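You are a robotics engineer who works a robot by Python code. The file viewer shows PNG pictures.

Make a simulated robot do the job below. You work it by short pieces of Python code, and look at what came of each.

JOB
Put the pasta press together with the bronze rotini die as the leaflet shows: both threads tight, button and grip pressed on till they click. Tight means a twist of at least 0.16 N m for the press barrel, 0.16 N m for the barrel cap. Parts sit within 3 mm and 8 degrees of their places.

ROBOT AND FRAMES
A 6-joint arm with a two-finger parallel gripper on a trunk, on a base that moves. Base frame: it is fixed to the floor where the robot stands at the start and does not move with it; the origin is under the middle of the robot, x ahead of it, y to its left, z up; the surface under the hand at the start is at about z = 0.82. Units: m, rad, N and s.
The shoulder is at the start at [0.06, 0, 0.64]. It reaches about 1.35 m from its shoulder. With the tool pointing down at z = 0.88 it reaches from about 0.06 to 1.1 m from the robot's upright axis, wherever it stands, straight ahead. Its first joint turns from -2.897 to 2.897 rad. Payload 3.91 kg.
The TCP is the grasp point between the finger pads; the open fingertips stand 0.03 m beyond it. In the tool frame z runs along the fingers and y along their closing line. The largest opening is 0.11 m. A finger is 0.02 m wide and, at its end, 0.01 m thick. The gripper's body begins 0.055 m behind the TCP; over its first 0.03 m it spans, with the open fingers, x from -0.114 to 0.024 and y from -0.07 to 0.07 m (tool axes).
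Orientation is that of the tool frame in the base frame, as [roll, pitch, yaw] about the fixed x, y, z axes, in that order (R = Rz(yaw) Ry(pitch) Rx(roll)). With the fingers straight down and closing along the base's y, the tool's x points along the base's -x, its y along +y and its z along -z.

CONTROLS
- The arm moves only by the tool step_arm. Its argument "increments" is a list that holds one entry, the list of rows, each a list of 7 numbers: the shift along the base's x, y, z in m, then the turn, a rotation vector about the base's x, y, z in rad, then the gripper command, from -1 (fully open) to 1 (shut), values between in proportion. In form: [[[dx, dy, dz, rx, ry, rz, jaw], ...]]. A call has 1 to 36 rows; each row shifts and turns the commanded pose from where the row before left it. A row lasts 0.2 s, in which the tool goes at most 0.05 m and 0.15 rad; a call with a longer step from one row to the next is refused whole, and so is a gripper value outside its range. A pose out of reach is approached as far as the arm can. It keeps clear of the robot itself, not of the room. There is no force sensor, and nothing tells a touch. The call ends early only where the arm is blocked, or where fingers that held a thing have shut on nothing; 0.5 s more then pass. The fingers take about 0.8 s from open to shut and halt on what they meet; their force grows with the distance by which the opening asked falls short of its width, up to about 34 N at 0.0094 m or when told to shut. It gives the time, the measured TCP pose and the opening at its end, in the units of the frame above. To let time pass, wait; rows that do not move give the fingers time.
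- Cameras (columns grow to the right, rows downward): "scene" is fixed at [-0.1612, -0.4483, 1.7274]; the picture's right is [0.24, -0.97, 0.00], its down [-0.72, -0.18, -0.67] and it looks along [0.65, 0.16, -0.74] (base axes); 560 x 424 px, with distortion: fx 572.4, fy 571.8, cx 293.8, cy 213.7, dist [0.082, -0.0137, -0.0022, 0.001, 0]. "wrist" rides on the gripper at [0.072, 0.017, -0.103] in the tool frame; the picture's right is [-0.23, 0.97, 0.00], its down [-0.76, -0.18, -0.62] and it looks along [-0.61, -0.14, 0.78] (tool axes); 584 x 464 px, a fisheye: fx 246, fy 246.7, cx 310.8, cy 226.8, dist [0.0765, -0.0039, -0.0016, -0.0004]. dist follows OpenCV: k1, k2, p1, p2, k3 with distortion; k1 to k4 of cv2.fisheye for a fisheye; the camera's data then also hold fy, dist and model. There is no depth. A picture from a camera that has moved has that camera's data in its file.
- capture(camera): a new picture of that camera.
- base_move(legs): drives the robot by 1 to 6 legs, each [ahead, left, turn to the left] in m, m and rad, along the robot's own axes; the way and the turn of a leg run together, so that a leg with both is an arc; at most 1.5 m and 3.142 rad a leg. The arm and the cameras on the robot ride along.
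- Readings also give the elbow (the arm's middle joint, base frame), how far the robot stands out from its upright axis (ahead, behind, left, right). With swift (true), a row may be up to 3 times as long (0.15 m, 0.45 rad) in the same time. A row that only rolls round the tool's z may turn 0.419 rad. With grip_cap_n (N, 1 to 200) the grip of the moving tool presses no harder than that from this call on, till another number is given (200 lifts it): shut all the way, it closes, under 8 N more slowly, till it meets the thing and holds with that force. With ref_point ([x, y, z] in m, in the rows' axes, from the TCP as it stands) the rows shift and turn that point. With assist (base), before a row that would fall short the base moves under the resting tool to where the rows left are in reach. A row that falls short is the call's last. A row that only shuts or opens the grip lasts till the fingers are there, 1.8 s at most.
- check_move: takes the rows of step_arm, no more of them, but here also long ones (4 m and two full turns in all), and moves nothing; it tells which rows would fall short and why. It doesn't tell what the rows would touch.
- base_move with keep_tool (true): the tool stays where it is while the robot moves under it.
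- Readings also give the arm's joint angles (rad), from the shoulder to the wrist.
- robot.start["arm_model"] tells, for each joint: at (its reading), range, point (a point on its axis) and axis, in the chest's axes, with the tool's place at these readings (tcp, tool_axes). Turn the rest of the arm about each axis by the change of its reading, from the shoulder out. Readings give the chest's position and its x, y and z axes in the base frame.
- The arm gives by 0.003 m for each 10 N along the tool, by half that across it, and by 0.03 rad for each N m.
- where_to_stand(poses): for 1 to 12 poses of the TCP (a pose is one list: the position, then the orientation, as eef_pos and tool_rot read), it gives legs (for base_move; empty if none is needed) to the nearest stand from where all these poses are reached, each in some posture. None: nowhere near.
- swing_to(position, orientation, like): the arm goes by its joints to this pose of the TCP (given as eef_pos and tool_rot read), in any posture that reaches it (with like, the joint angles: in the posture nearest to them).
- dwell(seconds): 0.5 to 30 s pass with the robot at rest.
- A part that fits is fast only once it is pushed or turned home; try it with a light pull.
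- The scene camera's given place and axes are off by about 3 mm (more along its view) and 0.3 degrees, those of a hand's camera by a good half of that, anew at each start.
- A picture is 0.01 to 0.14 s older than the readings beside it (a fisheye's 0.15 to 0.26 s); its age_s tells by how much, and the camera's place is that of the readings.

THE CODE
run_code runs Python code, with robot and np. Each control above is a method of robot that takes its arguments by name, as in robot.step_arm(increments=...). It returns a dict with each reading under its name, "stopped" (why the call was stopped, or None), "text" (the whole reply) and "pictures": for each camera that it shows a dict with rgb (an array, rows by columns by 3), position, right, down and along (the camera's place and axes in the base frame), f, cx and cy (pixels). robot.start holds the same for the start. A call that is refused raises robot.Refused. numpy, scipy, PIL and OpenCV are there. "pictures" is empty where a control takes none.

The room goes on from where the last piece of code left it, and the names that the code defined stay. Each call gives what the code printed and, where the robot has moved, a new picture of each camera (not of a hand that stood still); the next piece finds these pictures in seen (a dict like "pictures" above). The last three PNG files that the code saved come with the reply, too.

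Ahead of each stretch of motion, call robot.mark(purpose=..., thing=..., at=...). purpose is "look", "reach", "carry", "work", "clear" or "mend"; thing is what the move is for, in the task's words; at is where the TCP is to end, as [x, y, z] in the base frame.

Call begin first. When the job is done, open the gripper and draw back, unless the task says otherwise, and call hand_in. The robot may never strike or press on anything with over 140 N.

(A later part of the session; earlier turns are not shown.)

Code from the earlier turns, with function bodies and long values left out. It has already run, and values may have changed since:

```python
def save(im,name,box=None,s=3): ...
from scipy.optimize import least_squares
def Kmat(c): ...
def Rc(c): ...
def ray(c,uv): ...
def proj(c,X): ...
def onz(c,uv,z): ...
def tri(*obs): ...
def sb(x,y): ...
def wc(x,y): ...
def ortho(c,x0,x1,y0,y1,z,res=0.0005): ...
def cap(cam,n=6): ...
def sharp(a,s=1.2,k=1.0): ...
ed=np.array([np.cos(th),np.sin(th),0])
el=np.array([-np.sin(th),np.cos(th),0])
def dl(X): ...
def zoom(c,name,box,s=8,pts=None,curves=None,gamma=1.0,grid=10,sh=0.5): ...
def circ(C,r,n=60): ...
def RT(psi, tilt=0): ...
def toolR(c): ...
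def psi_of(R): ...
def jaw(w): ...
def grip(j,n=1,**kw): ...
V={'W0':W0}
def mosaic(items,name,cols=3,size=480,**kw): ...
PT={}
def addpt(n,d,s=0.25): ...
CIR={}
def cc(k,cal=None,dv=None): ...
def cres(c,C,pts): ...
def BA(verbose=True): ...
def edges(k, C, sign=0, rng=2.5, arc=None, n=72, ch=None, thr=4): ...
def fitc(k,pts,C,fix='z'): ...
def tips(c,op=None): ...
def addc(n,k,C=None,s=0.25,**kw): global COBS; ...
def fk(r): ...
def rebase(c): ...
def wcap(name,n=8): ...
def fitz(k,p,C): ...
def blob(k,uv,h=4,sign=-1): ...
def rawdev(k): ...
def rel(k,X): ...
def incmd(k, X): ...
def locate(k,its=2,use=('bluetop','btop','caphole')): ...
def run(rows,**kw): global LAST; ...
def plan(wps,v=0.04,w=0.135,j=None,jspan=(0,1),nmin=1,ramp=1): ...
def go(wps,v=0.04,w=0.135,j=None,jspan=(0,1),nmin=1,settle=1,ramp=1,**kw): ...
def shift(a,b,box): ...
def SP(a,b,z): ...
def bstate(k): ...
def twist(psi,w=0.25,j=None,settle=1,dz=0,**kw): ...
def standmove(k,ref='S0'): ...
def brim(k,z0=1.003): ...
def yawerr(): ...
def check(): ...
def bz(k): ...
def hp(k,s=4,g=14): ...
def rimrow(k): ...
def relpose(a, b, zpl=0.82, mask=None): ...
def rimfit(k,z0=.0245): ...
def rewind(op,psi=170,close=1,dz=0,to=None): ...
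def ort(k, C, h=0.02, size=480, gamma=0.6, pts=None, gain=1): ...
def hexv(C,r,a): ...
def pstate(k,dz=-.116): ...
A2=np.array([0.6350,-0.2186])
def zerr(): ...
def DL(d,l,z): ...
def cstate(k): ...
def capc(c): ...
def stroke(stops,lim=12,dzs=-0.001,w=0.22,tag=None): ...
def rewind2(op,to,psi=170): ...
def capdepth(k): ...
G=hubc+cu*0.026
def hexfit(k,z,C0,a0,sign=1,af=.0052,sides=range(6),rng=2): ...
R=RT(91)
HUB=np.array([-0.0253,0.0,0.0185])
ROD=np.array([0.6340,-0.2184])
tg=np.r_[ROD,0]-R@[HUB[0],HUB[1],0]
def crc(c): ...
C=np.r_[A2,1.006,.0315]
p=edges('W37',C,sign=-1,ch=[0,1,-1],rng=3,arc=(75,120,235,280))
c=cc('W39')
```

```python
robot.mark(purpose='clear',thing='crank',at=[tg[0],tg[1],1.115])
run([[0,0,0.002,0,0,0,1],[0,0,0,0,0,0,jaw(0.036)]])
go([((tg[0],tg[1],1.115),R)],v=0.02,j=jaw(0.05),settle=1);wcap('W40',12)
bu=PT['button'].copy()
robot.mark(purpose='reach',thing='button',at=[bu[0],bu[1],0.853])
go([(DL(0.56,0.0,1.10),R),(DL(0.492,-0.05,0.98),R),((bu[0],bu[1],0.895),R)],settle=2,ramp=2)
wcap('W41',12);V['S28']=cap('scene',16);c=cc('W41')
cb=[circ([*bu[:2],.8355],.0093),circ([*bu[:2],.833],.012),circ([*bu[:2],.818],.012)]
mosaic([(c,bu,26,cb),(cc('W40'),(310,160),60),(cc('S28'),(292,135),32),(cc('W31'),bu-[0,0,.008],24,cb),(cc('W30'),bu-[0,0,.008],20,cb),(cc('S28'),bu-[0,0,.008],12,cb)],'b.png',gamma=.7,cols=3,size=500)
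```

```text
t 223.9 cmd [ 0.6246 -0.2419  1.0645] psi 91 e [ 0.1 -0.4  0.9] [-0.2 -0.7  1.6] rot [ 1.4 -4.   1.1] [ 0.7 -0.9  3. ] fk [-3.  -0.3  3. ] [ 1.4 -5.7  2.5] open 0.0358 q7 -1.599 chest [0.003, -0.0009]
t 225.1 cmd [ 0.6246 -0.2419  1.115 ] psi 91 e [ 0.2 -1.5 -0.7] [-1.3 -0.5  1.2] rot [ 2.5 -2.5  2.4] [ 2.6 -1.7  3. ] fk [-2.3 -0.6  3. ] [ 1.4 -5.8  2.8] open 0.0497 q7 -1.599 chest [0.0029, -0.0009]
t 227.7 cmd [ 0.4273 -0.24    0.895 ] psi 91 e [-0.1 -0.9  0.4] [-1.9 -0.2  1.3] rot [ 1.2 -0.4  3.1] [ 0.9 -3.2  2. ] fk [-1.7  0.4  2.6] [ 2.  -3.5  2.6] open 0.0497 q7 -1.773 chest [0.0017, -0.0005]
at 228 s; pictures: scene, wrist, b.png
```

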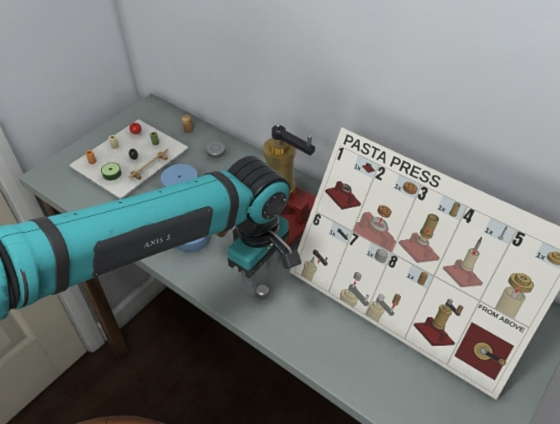

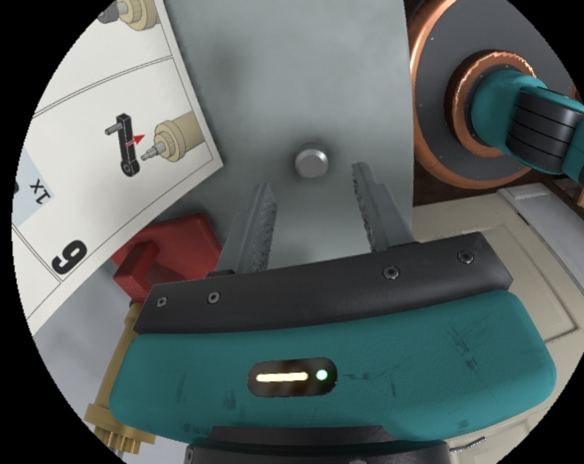

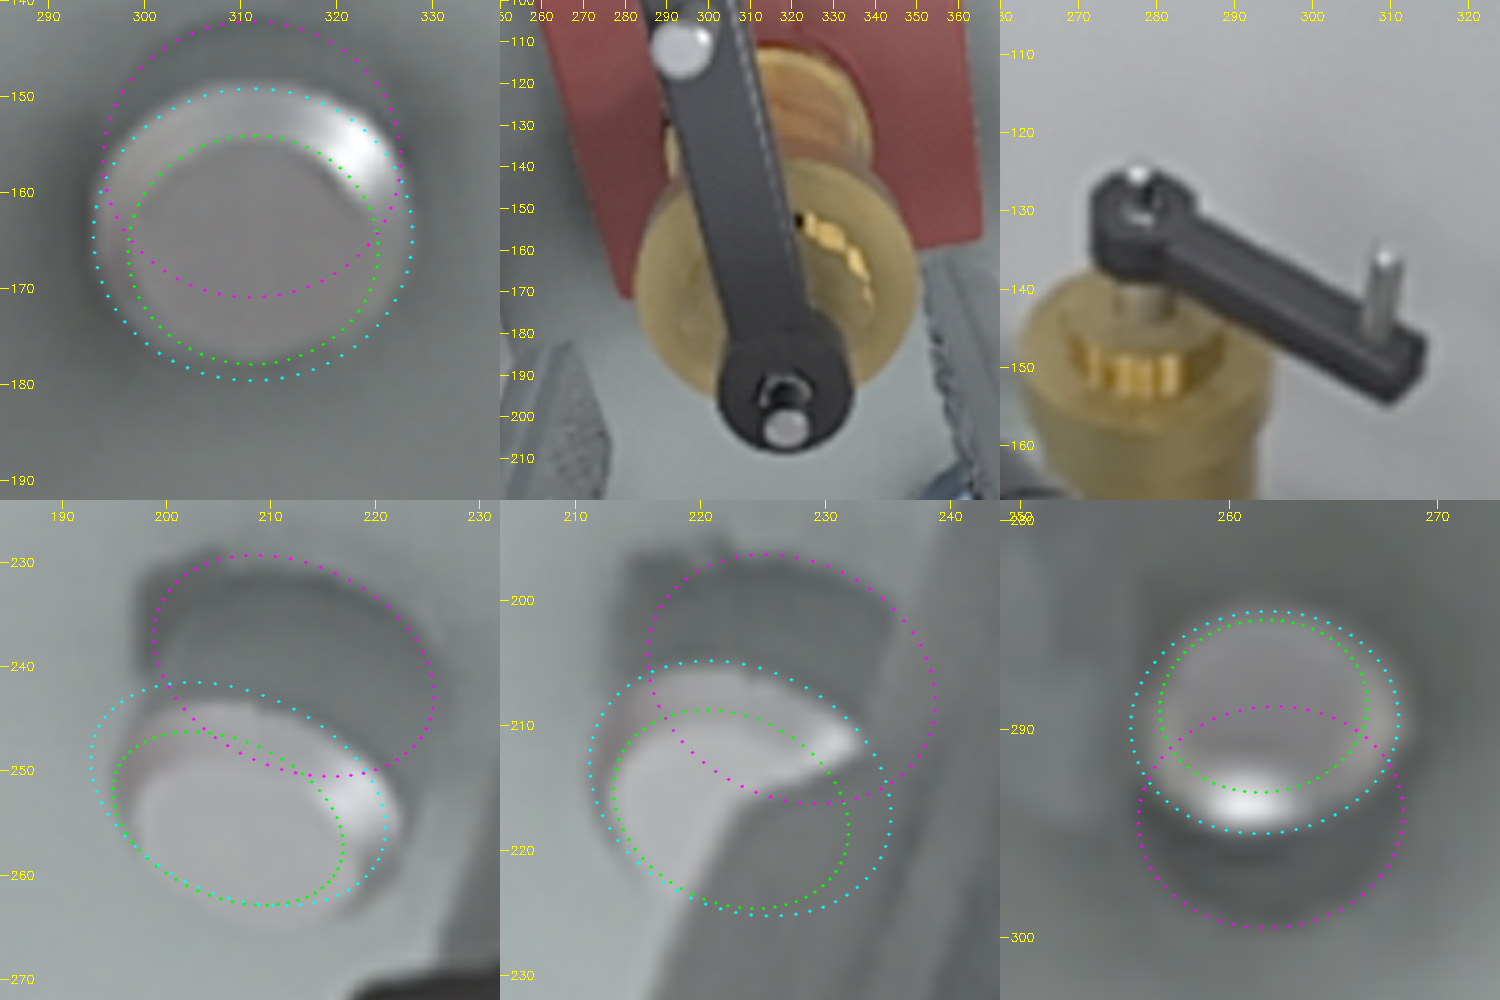

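```python
go([((bu[0],bu[1]-.0003,0.8522),R)],v=0.013,j=jaw(0.038),settle=0)
grip(1,3)
wcap('W42',12);c=cc('W42')
def butst(k):
    c=cc(k);C=np.r_[c['tcp']+[0,0,-.0198],.012];p=edges(k,C,sign=-1,rng=3,arc=(130,230));D=fitc(k,p,C,'zr');print('button in tool',rel(k,D[0][:3]),D);return rel(k,D[0][:3]),p
bo,p=butst('W42')
pinc=onz(cc('W40'),blob('W40',(318.6,202.6),6,1),1.059);print('pin cmd',pinc,onz(cc('S28'),(277.7,124.6),1.059))
def buc(c): t=c['tcp'];return [circ(t-[0,0,.0167],.0093),circ(t-[0,0,.0198],.012),circ(t-[0,0,.0342],.012)]
mosaic([(c,(312,190),35,buc(c),p)],'b.png',gamma=.7,cols=1,size=700)
```

```text
t 229.5 cmd [ 0.4273 -0.2403  0.8522] psi 91 e [-0.5  0.5  1.2] [-1.6 -0.1  0.7] rot [-4.5  2.   3.6] [-3.9  0.9  2. ] fk [-1.2  0.1  3.5] [-4.3 -3.   1.7] open 0.037 q7 -1.768 chest [0.0017, -0.0005]
t 230.5 cmd [ 0.4273 -0.2403  0.8522] psi 91 e [0.3 0.7 1.7] [-0.3 -0.1  1.8] rot [-3.9  2.7  2.6] [-3.1  3.   2. ] fk [-1.3  0.7  3.5] [-3.2 -1.3  0.7] open 0.0231 q7 -1.766 chest [0.0017, -0.0005]
button in tool [-0.0016 -0.0001  0.0198] (array([ 0.4279, -0.2388,  0.8324,  0.012 ]), 0.07, 21)
pin cmd [ 0.6368 -0.2141  1.059 ] [ 0.6338 -0.2181  1.059 ]
at 231 s; pictures: scene, wrist, b.png
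```

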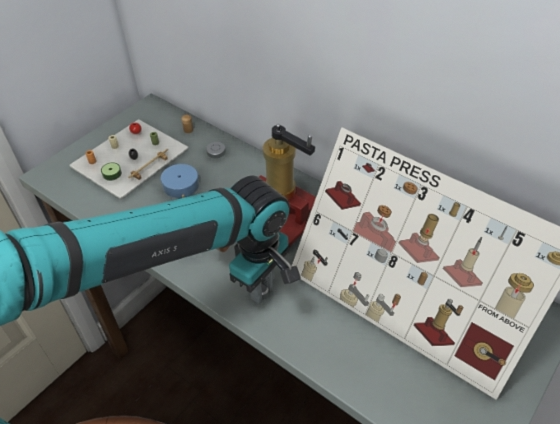

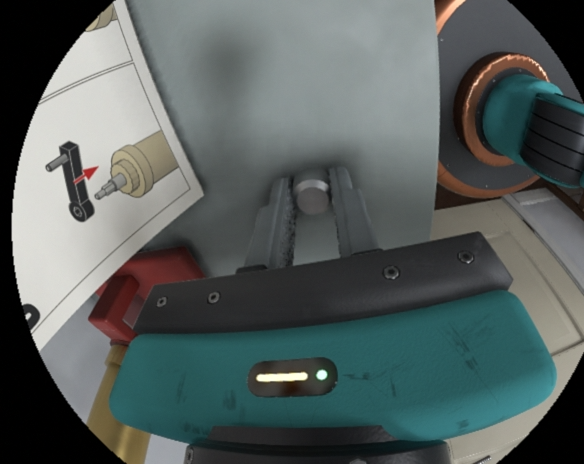

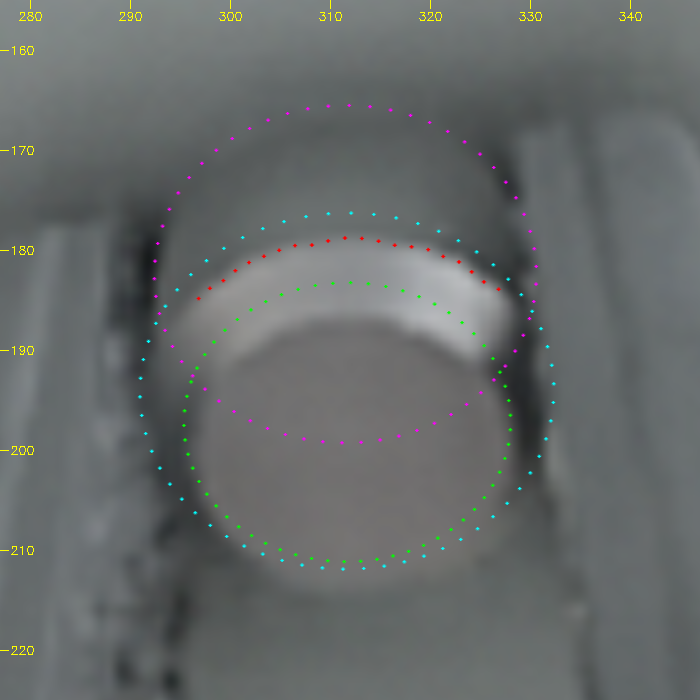

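```python
B=np.array([0.6335,-0.2196])
robot.mark(purpose='carry',thing='button',at=[*B,1.082])
go([((bu[0]+.002,bu[1],0.92),R),(DL(0.54,-0.02,1.07),R),(DL(0.63,0.03,1.122),R),((*B,1.112),R),((*B,1.097),R)],v=0.034,ramp=3,settle=2)
wcap('W43',12);V['S29']=cap('scene',16);c=cc('W43');butst('W43')
cr=[circ([*ROD,1.047],.0122),circ([*ROD,1.059],.0035,16),circ([*A2,1.006],.031)]
mosaic([(c,(312,175),48,buc(c)+cr),(cc('S29'),(281,124),18,buc(c)+cr),(c,(312,175),48),(cc('S29'),(281,124),18)],'b.png',gamma=.7,cols=2,size=640)
```

```text
t 234.0 cmd [ 0.6335 -0.2196  1.097 ] psi 91 e [ 0.1 -1.8 -0.9] [-0.2 -0.4  0.6] rot [-0.8  0.5  3.1] [-2.8 -1.7  2. ] fk [-2.6 -0.6  2.3] [-0.5 -2.7  2.5] open 0.0231 q7 -1.559 chest [0.003, -0.0008]
button in tool [-0.0016 -0.0001  0.0198] (array([ 0.6342, -0.2181,  1.0772,  0.012 ]), 0.06, 21)
at 234 s; pictures: scene, wrist, b.png
```

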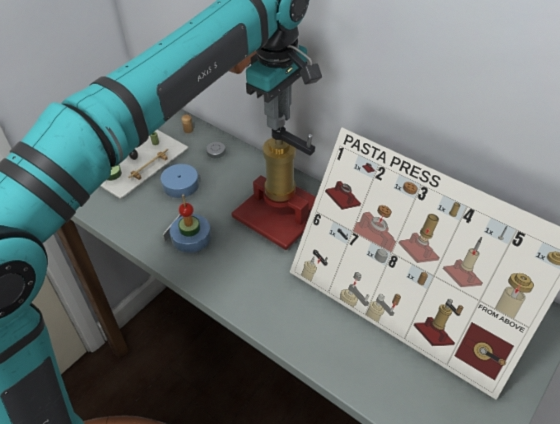

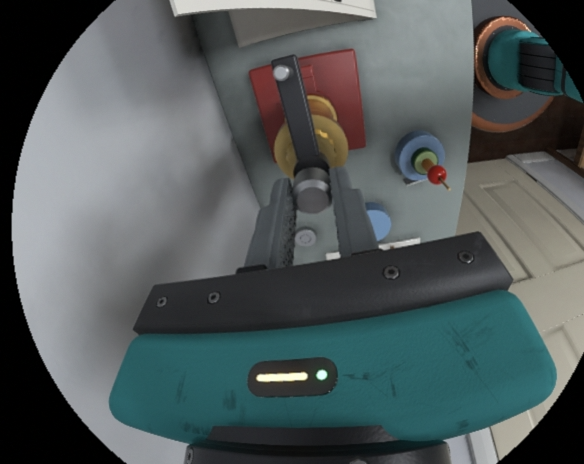

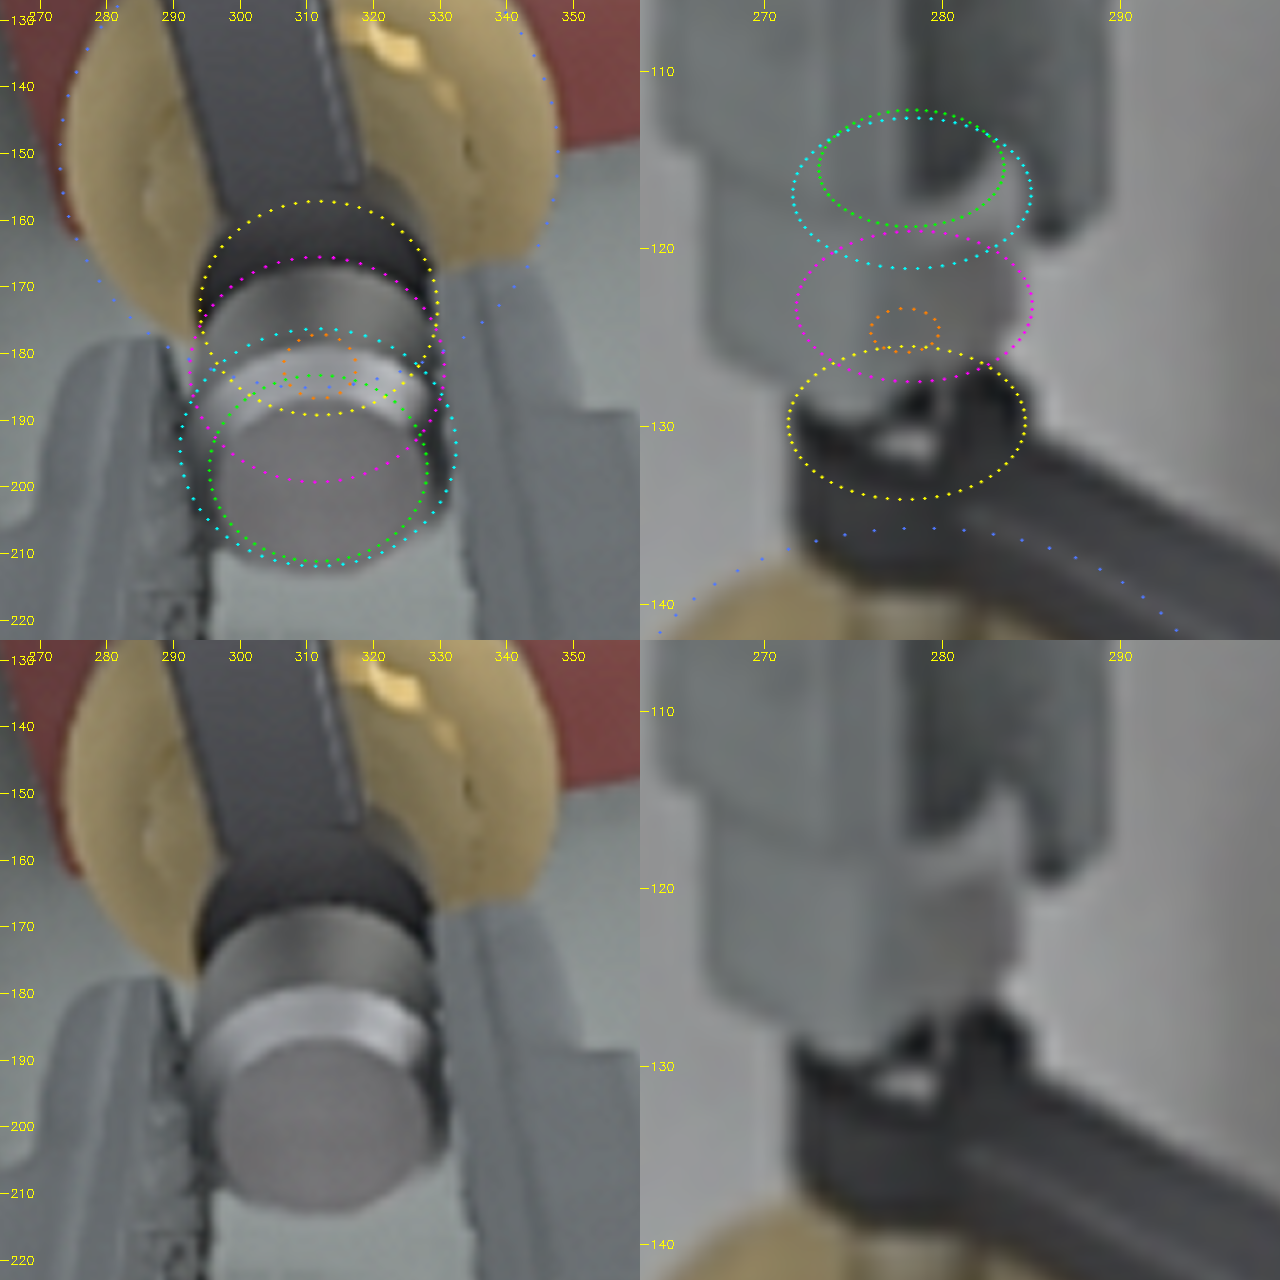

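```python
B=np.array([0.6336,-0.2198])
go([((*B,1.094),R),((*B,1.086),R)],v=0.004,settle=0)
robot.mark(purpose='work',thing='button',at=[*B,1.082])
if zerr()<0.0025: go([((*B,1.077),R)],v=0.003,settle=1)
wcap('W44',12);V['S30']=cap('scene',16);c=cc('W44');print(shift('W43','W44',(298,174,326,194)))
mosaic([(c,(312,180),40,buc(c)+cr),(cc('S30'),(281,128),18,buc(c)+cr),(c,(312,180),40),(cc('S30'),(281,128),18)],'b.png',gamma=.7,cols=2,size=640)
```

```text
t 235.3 cmd [ 0.6336 -0.2198  1.086 ] psi 91 e [-0.6 -0.2 -0.3] [-0.8 -0.8  1. ] rot [-1.4 -2.3  3.4] [0.2 0.5 1. ] fk [-2.2 -0.5  2.5] [-0.9 -3.5  2.5] open 0.0231 q7 -1.559 chest [0.0031, -0.0008]
t 236.3 cmd [ 0.6336 -0.2198  1.077 ] psi 91 e [-0.4  0.5  4.8] [-0.1 -0.7  6.1] rot [-1.3 -4.9  4. ] [-3.4 -5.7  2. ] fk [-2.2  0.   7.5] [ 0.1 -6.5  2.7] open 0.0231 q7 -1.559 chest [0.0027, -0.0006]
(array([ 0.01, -0.04]), 0.99)
at 236 s; pictures: scene, wrist, b.png
```

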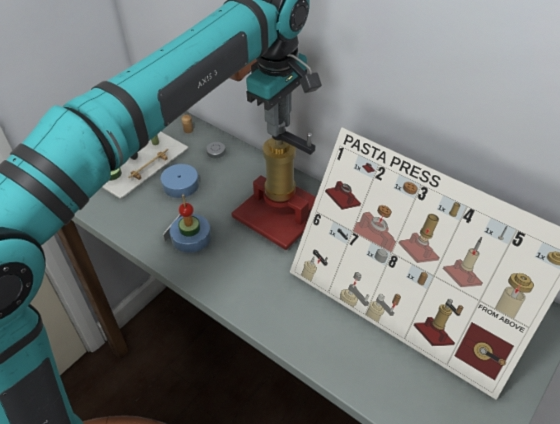

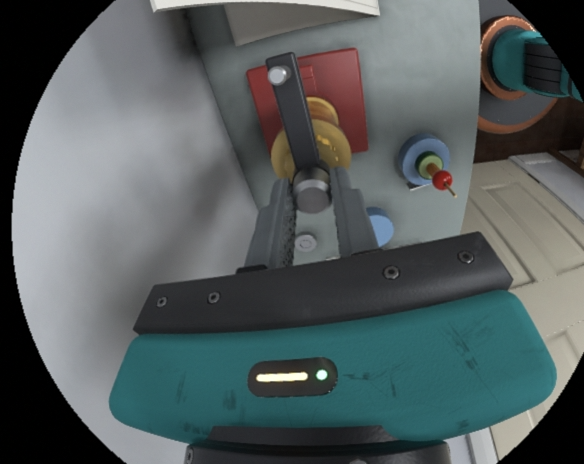

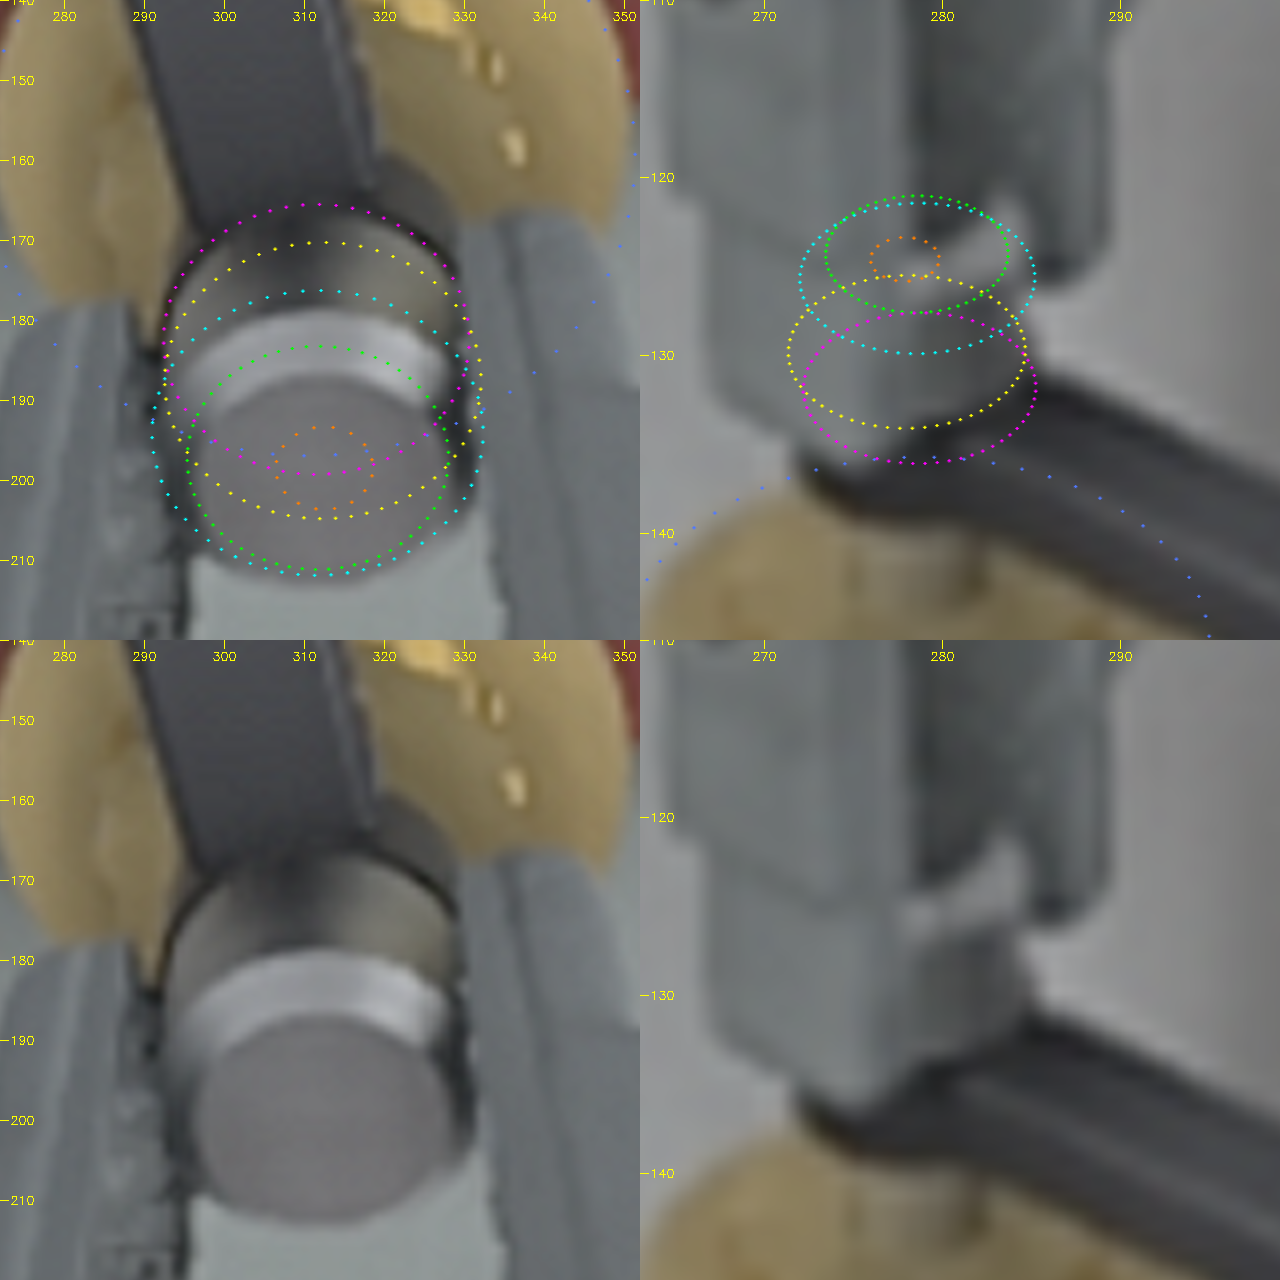

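```python
go([((*B,1.074),R)],v=0.003,settle=2);wcap('W45')
print('crank pin',shift('W44','W45',(266,62,292,88)),'hub',shift('W44','W45',(312,150,332,168)),'button',shift('W44','W45',(298,174,326,194)),'cap',shift('W44','W45',(325,120,355,150)))
go([((*B,1.086),R)],v=0.005,settle=2);wcap('W46');V['S31']=cap('scene',12)
print('crank pin',shift('W45','W46',(266,62,292,88)),'hub',shift('W45','W46',(312,150,332,168)),'button',shift('W45','W46',(298,174,326,194)),'cap',shift('W45','W46',(325,120,355,150)))
print('scene crank',shift('S30','S31',(300,132,318,157)))
mosaic([(cc('W45'),(312,180),40),(cc('W46'),(312,180),40),(cc('S30'),(290,135),28),(cc('S31'),(290,135),28)],'b.png',gamma=.7,cols=2,size=560)
```

```text
t 237.0 cmd [ 0.6336 -0.2198  1.074 ] psi 91 e [-0.4  0.4  7.7] [-0.  -0.8  9.1] rot [-1.4 -5.8  4.1] [-3.4 -5.7  2. ] fk [-2.3  0.2 10.9] [-0.9 -8.8  2.7] open 0.0231 q7 -1.559 chest [0.0023, -0.0003]
crank pin (array([ 0.19, -0.14]), 0.99) hub (array([-0.29, -0.17]), 0.98) button (array([-0.01,  0.05]), 1.0) cap (array([ 0.14, -0.12]), 0.99)
t 238.3 cmd [ 0.6336 -0.2198  1.086 ] psi 91 e [ 0.4 -0.9 -2. ] [ 1.2 -0.3 -0.1] rot [-0.7 -2.2  4.3] [-1.  -2.4  2. ] fk [-1.8 -0.9  2.4] [-1.5 -5.3  2.4] open 0.0231 q7 -1.559 chest [0.0032, -0.0009]
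crank pin (array([ 0.29, -0.11]), 0.99) hub (array([0.11, 0.06]), 0.98) button (array([ 0.02, -0.03]), 1.0) cap (array([ 0.07, -0.51]), 0.88)
scene crank (array([ 0.41, -1.44]), 0.98)
at 238 s; pictures: scene, wrist, b.png
```

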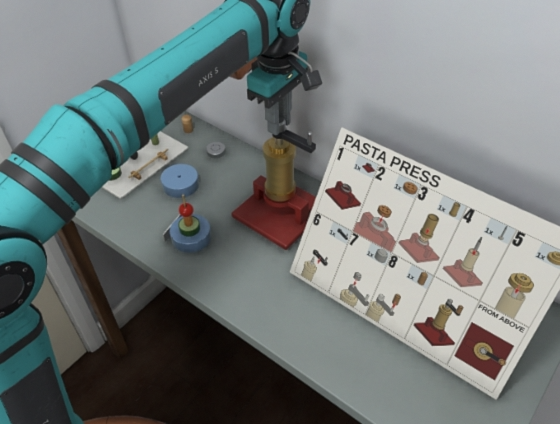

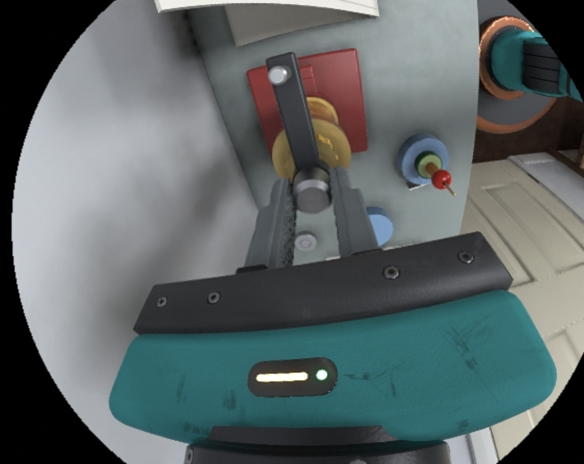

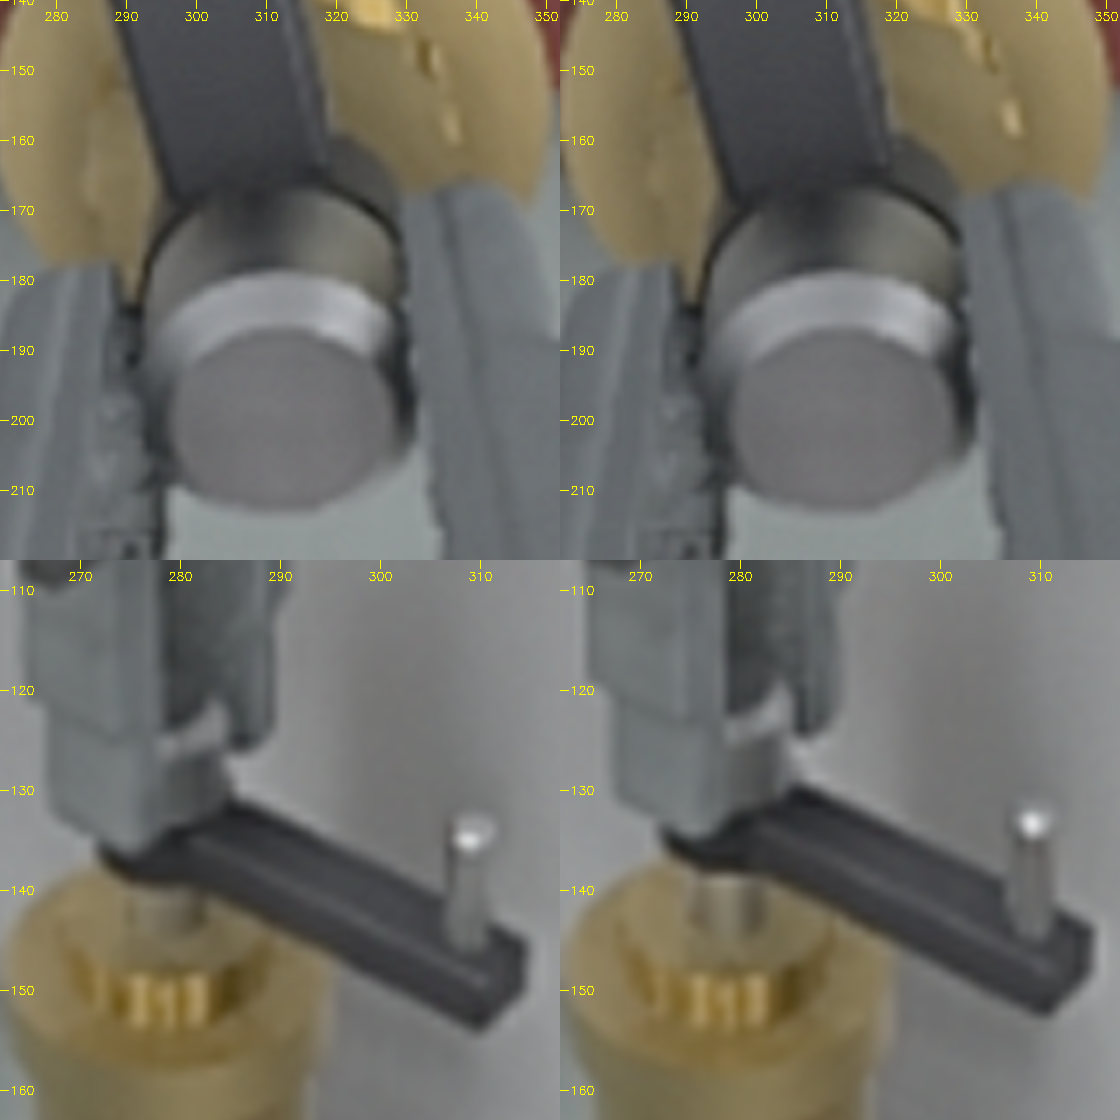

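```python
go([((*B,1.080),R)],v=0.004,settle=0)
robot.mark(purpose='clear',thing='button',at=[*B,1.125])
grip(jaw(0.045));wcap('W47')
gp=np.array([.8413,.0701,.836])
cg=[circ([*gp[:2],.818],.011,24),circ([*gp[:2],.855],.011,24)]
mosaic([(cc(k),gp,h,cg) for k,h in (('W4',22),('W5',22),('W15',22),('k10_170',22),('W34',20),('S28',14))],'a.png',gamma=.8,grid=5)
cw=[np.array([DL(.795,.63,z) for z in np.linspace(.82,1.3,25)]),np.array([DL(.79,l,.818) for l in np.linspace(0,.58,30)])]
mosaic([(cc('W15'),(70,200),70,cw),(cc('W32'),(80,190),70,cw),(cc('S28'),(150,70),70,cw)],'b.png',gamma=.8,grid=20)
```

```text
t 239.1 cmd [ 0.6336 -0.2198  1.08  ] psi 91 e [ 0.7 -1.   1.5] [-0.4 -1.   1.8] rot [-1.  -3.   3.9] [-1.7 -4.3  2. ] fk [-2.4 -0.4  4.3] [-1.  -3.6  2.6] open 0.0231 q7 -1.559 chest [0.003, -0.0007]
t 239.7 cmd [ 0.6336 -0.2198  1.08  ] psi 91 e [-0.1 -1.6  0. ] [-0.9 -2.1  0.4] rot [-1.3 -2.2  2.1] [-1.  -2.4  2. ] fk [-2.5 -0.   2.1] [ 1.7 -2.5  2.6] open 0.045 q7 -1.559 chest [0.003, -0.0008]
at 240 s; pictures: scene, wrist, a.png, b.png
```

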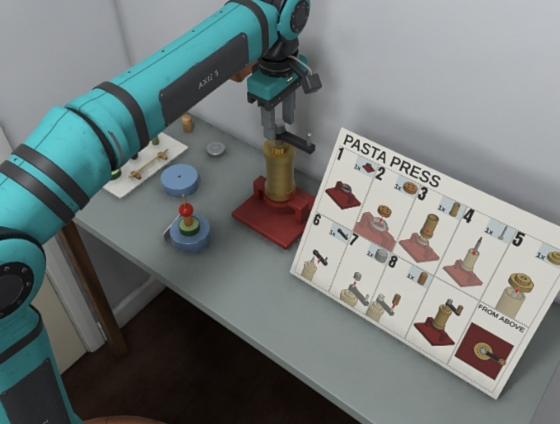

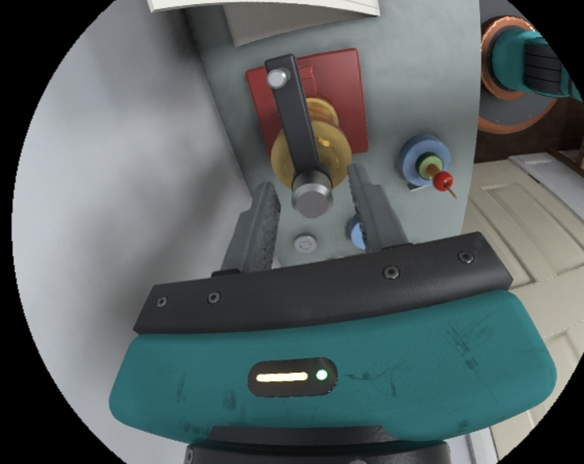

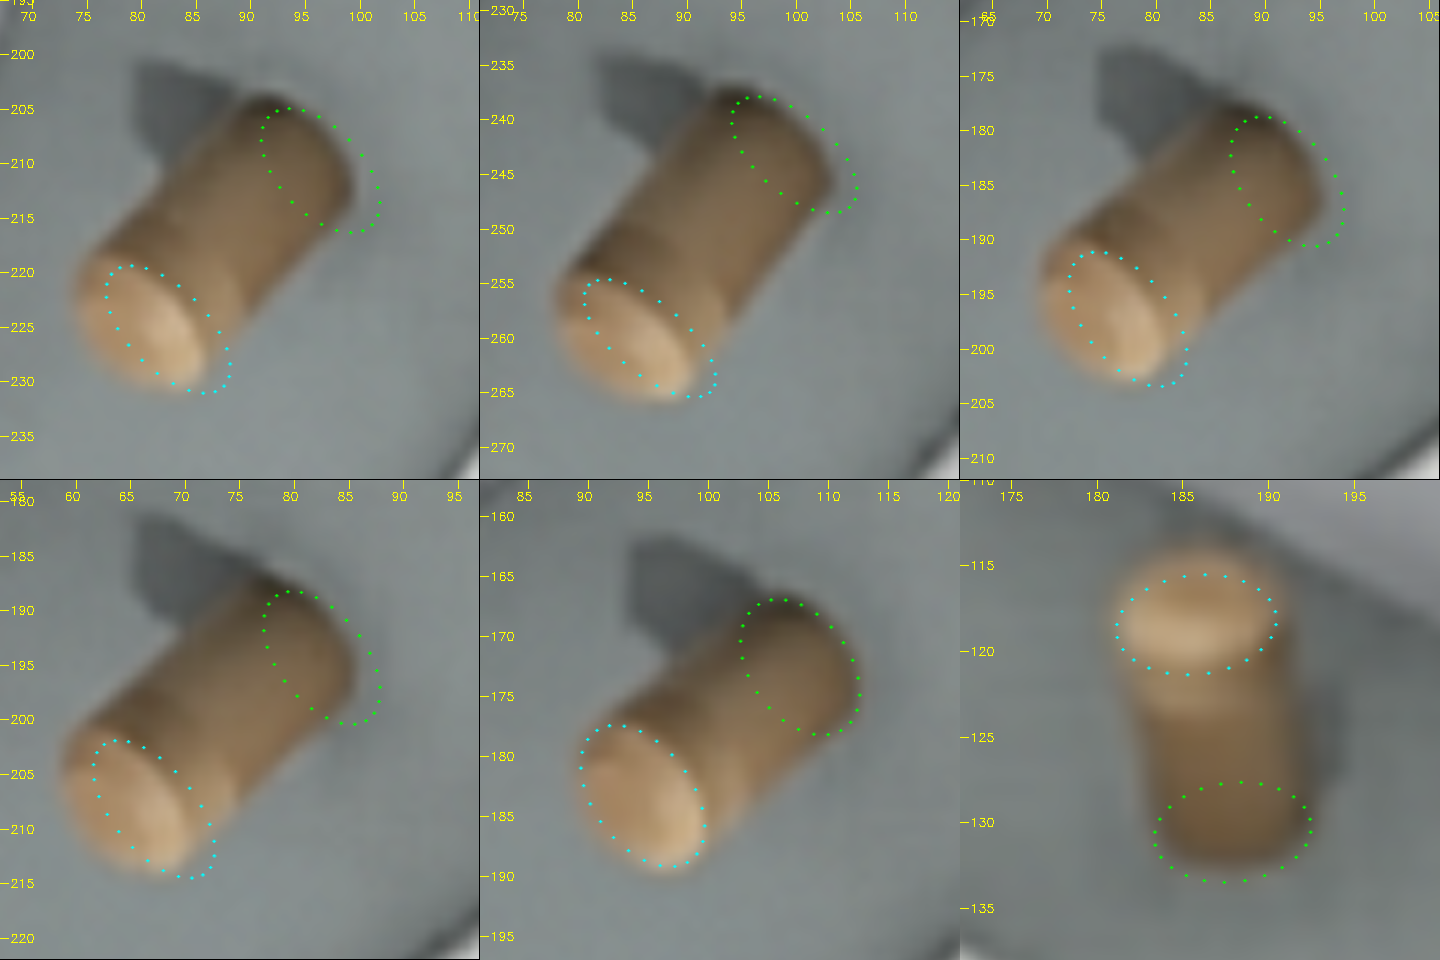

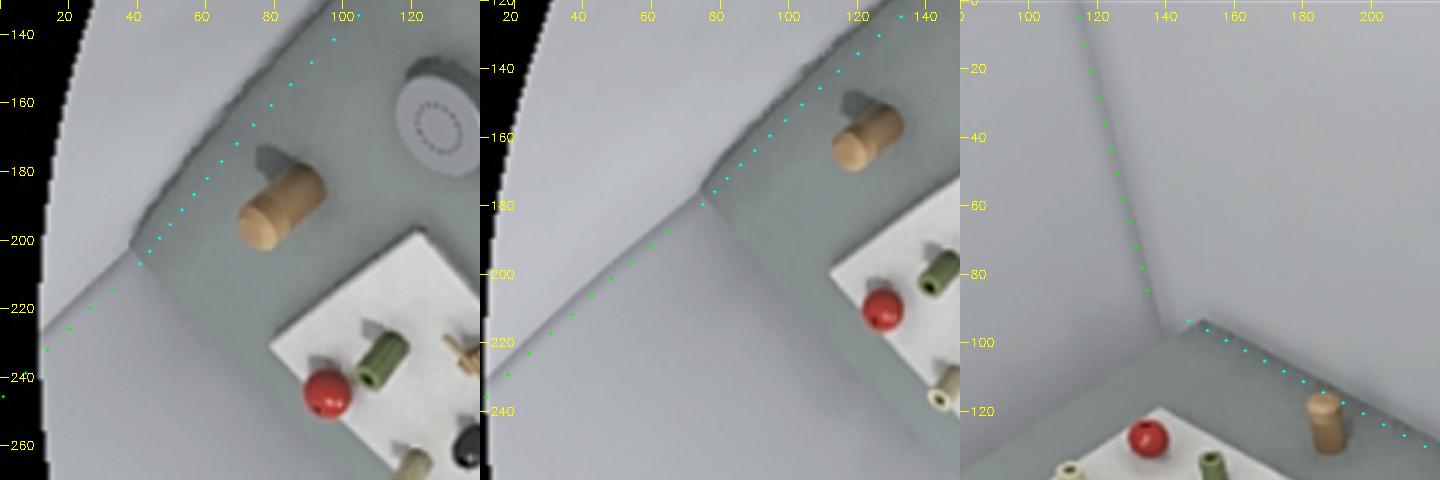

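```python
gt=tri((cc('W4'),(79.0,225.2)),(cc('W5'),(83.3,261)),(cc('W15'),(74.3,197.3)),(cc('k10_170'),(63.5,208.7)),(cc('S28'),(185.8,116.8)));print(gt,dl(gt[0]))
def hray(k,uv): c=cc(k);return dl(c['position'])[:2],dl(ray(c,uv))[:2]
A=np.zeros((2,2));b=np.zeros(2)
for k,uv in (('W15',(25,215)),('W32',(45,202)),('S28',(126,45)),('W0',(513.5,430))):
    o,d=hray(k,uv);d=d/np.linalg.norm(d);M=np.eye(2)-np.outer(d,d);A+=M;b+=M@o
print('room corner',np.linalg.solve(A,b))
for k,uv in (('W15',(39,201)),('W15',(70,158)),('W15',(92,131)),('W32',(75,175)),('W32',(110,138)),('k8_116',(189,200)),('k8_116',(196,60))):print('table edge',dl(onz(cc(k),uv,.818)))
for a,b in (((184.5,66),(159,252)),((178,75),(177,246))):
    f=lambda x:np.r_[proj(cc('S0'),cc('W0')['tcp']+cc('W0')['R']@(x*[1,-1,1]))-a,proj(cc('S0'),cc('W2')['tcp']+cc('W2')['R']@x)-b]
    r=least_squares(f,np.array([-.1,.05,-.06]));print('housing',r.x,r.fun)
obs={'green':(tri((cc('S28'),(153.3,133.5)),(cc('W15'),(107.7,239.5)))[0],.008),'tomato':(tri((cc('S28'),(135,128)),(cc('W15'),(95.5,245)))[0]+[0,0,.014],.015),'olive':(tri((cc('S28'),(133,153.5)),(cc('W15'),(138,260)))[0]+[0,0,.014],.011),'rest':(onz(cc('S28'),(162,154),.835),.02),'steel':(np.array([.787,-.02,.833]),.022),'blue':(CIR['bluetop'][:3],.04),'cuc':(PT['cuc'],.024)}
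for n,(X,r_) in obs.items():print(n,dl(X))
def box(x,y,z,n=7): return np.array(np.meshgrid(np.linspace(*x,n),np.linspace(*y,n),np.linspace(*z,3))).reshape(3,-1).T
def sph(c,r): u=np.random.default_rng(0).normal(size=(400,3));return c+r*u/np.linalg.norm(u,axis=1)[:,None]
GM={'fing':np.r_[box((-.01,.01),(.02,.033),(-.055,.03)),box((-.01,.01),(-.033,-.02),(-.055,.03))],'body':box((-.024,.024),(-.07,.07),(-.11,-.055)),'cop':box((-.114,-.06),(-.055,.055),(-.13,-.055),11),'cam':sph(np.array([.081,.019,-.113]),.02),'wrist':sph(np.array([0,0,-.205]),.072)}
gp=gt[0].copy()
def clear(psi,tilt,zc=.846,tz=.017):
    R=RT(psi,tilt);t=np.r_[gp[:2],zc]-R[:,2]*tz;o={}
    for n,Pm in GM.items():
        X=Pm@R.T+t;w=.803-(X@ed).max()
        m=min(np.hypot(np.maximum(np.linalg.norm(X[:,:2]-O[:2],axis=1)-r_,0),np.maximum(X[:,2]-O[2],0)).min() for O,r_ in obs.values())
        o[n]=(round(w*1e3),round(min(m,X[:,2].min()-.822)*1e3))
    return o
print(dl(RT(180,20)[:,2]))
for ps,ti in ((180,20),(180,25),(180,30),(165,25),(150,25),(195,25)):print(ps,ti,clear(ps,ti))
```

```text
(array([0.8451, 0.0709, 0.8579]), [array([0.3, 0.6]), array([ 0.1, -0.3]), array([-0.1,  0. ]), array([ 0.3, -0.4]), array([ 0.1, -0.4])]) [0.7509 0.3942 0.8579]
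room corner [0.8024 0.6371]
table edge [0.8003 0.5693 0.818 ]
table edge [0.8039 0.3948 0.818 ]
table edge [0.8064 0.3166 0.818 ]
table edge [0.7969 0.5683 0.818 ]
table edge [0.7998 0.4055 0.818 ]
table edge [0.8069 0.1633 0.818 ]
table edge [ 0.798  -0.0064  0.818 ]
housing [-0.1111  0.0441 -0.0637] [-5.8642 -4.8494  2.5219  6.7085]
housing [-0.081   0.0437 -0.0639] [-5.8013 -4.7992  2.5703  6.8184]
green [0.6638 0.4147 0.8516]
tomato [0.6627 0.4797 0.8516]
olive [0.5974 0.4148 0.8508]
rest [0.6378 0.3639 0.835 ]
steel [0.7328 0.2878 0.833 ]
blue [0.6038 0.2751 0.8437]
cuc [0.531  0.4154 0.8393]
[ 0.342  -0.     -0.9397]
180 20 {'fing': (38, 8), 'body': (54, 61), 'cop': (133, 26), 'cam': (1, 154), 'wrist': (56, 132)}
180 25 {'fing': (38, 8), 'body': (61, 55), 'cop': (137, 15), 'cam': (14, 156), 'wrist': (74, 125)}
180 30 {'fing': (37, 8), 'body': (67, 49), 'cop': (140, 8), 'cam': (27, 154), 'wrist': (91, 117)}
165 25 {'fing': (30, 8), 'body': (42, 58), 'cop': (120, 15), 'cam': (19, 156), 'wrist': (71, 124)}
150 25 {'fing': (23, 8), 'body': (25, 56), 'cop': (98, 11), 'cam': (26, 155), 'wrist': (62, 125)}
195 25 {'fing': (30, 8), 'body': (42, 53), 'cop': (120, 12), 'cam': (10, 156), 'wrist': (72, 128)}
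at 240 s; pictures: none, as the robot has not moved
```

```python
RG=RT(162,25);TG=np.r_[gp[:2],.844]-RG[:,2]*.017
wps=[((*B,1.125),RT(93)),(DL(.66,.15,1.125),RT(120,8)),(DL(.675,.32,1.04),RT(152,21)),(TG-RG[:,2]*.10,RG),(TG-RG[:,2]*.055,RG)]
def pathclear(wps,**kw):
    rows,pp,RR=plan(wps,**kw);allp=np.concatenate(list(GM.values()))
    w=min(.80-((allp@r.as_matrix().T+p)@ed).max() for p,r in zip(pp,RR))
    LE=np.array([DL(.553+(z-.817)*.587,l,z) for z in np.linspace(.82,1.082,30) for l in np.linspace(-.069,-.2,10)])
    from scipy.spatial import cKDTree
    tr=cKDTree(LE);le=min(tr.query(allp@r.as_matrix().T+p)[0].min() for p,r in zip(pp,RR))
    print('rows',len(rows),'wall %.3f leaflet %.3f'%(w,le),robot.check_move(increments=[rows[:36].tolist()])['text']);return w
if pathclear(wps,ramp=2)>0.015:
    robot.mark(purpose='reach',thing='grip',at=TG.tolist())
    go(wps,ramp=2,settle=2)
    wcap('W48',12);V['S32']=cap('scene',16);c=cc('W48')
    cg=[circ([*gp[:2],.818],.0112,24),circ([*gp[:2],.855],.0112,24)]
    mosaic([(c,gp,30,cg),(cc('S32'),(292,135),32)],'b.png',gamma=.8,cols=2,size=640)
```

```text
rows 16 wall 0.040 leaflet 0.104 every row is in reach
t 243.8 cmd [0.8221 0.0908 0.9093] psi 162 e [1.2 1.1 0.3] [-0.4  1.4  0.7] rot [-2.   2.8  1.2] [-0.8 -0.2  3.6] fk [-2.1  1.   1. ] [-0.6  0.7  2.2] open 0.045 q7 -2.056 chest [0.004, 0.0007]
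at 244 s; pictures: scene, wrist, b.png
```

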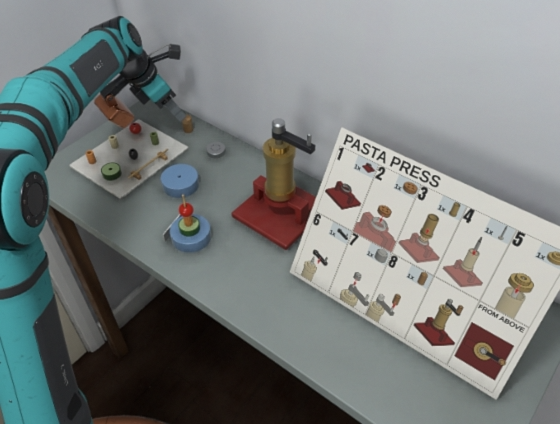

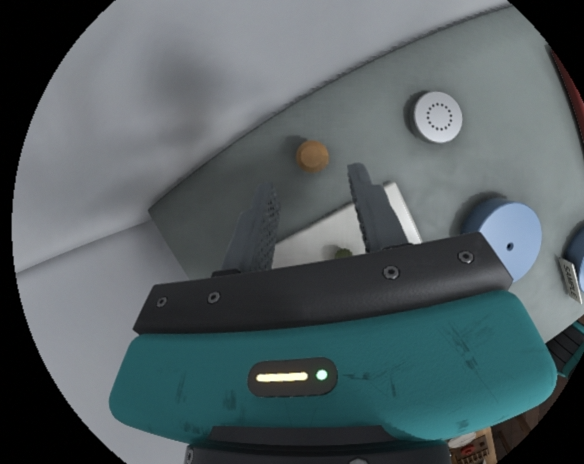

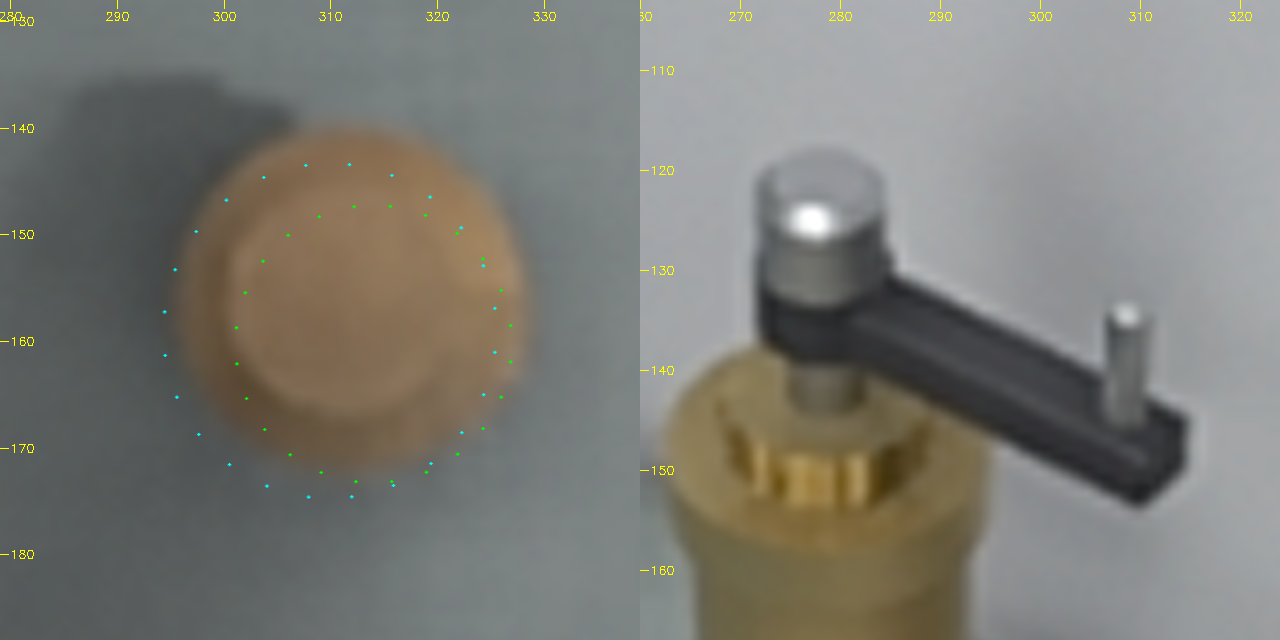

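```python
C=np.r_[onz(c,(312,156),.854),.0117];p=edges('W48',C,sign=-1,ch=[1,0,-1],rng=3);D=fitc('W48',p,C);print(D,dl(D[0][:3]))
gc=D[0][:2]
for uv in ((150,209),(290,103),(400,45)):print('edge',dl(onz(c,uv,.818)))
o,d=hray('W48',(80,247));print('corner',o+d*(.637-o[1])/d[1])
cs=[GM['cam'][::8]@c['R'].T+c['tcp'],box((-.114,-.06),(-.055,.055),(-.13,-.055),2)@c['R'].T+c['tcp']]
zoom(cc('S32'),'a.png',(70,10,230,190),6,curves=cs,grid=20,gamma=.8)
kp=tri((cc('W47'),blob('W47',(277.5,78),12,1)),(cc('S32'),(308.8,133.8)));print(kp);d=kp[0]-np.r_[ROD,0];print('crank',np.degrees(np.arctan2(d@el,d@ed)),np.linalg.norm(d[:2]))
mosaic([(cc('W47'),(280,78),25,[circ(kp[0],.0042,20)]),(cc('S32'),(308,140),14,[circ(kp[0],.0042,20),circ([*kp[0][:2],1.043],.0042,20)])],'b.png',cols=2,gamma=.8)
```

```text
(array([0.8453, 0.0685, 0.854 , 0.0116]), 0.11, 72) [0.752 0.392 0.854]
edge [0.8015 0.5686 0.818 ]
edge [0.8047 0.387  0.818 ]
edge [0.8044 0.2764 0.818 ]
corner [0.8073 0.637 ]
(array([ 0.6086, -0.2816,  1.0713]), [array([-0.4, -0.3]), array([-0.1,  0. ])])
crank -89.02577338939992 0.06812753275302844
at 244 s; pictures: a.png, b.png
```

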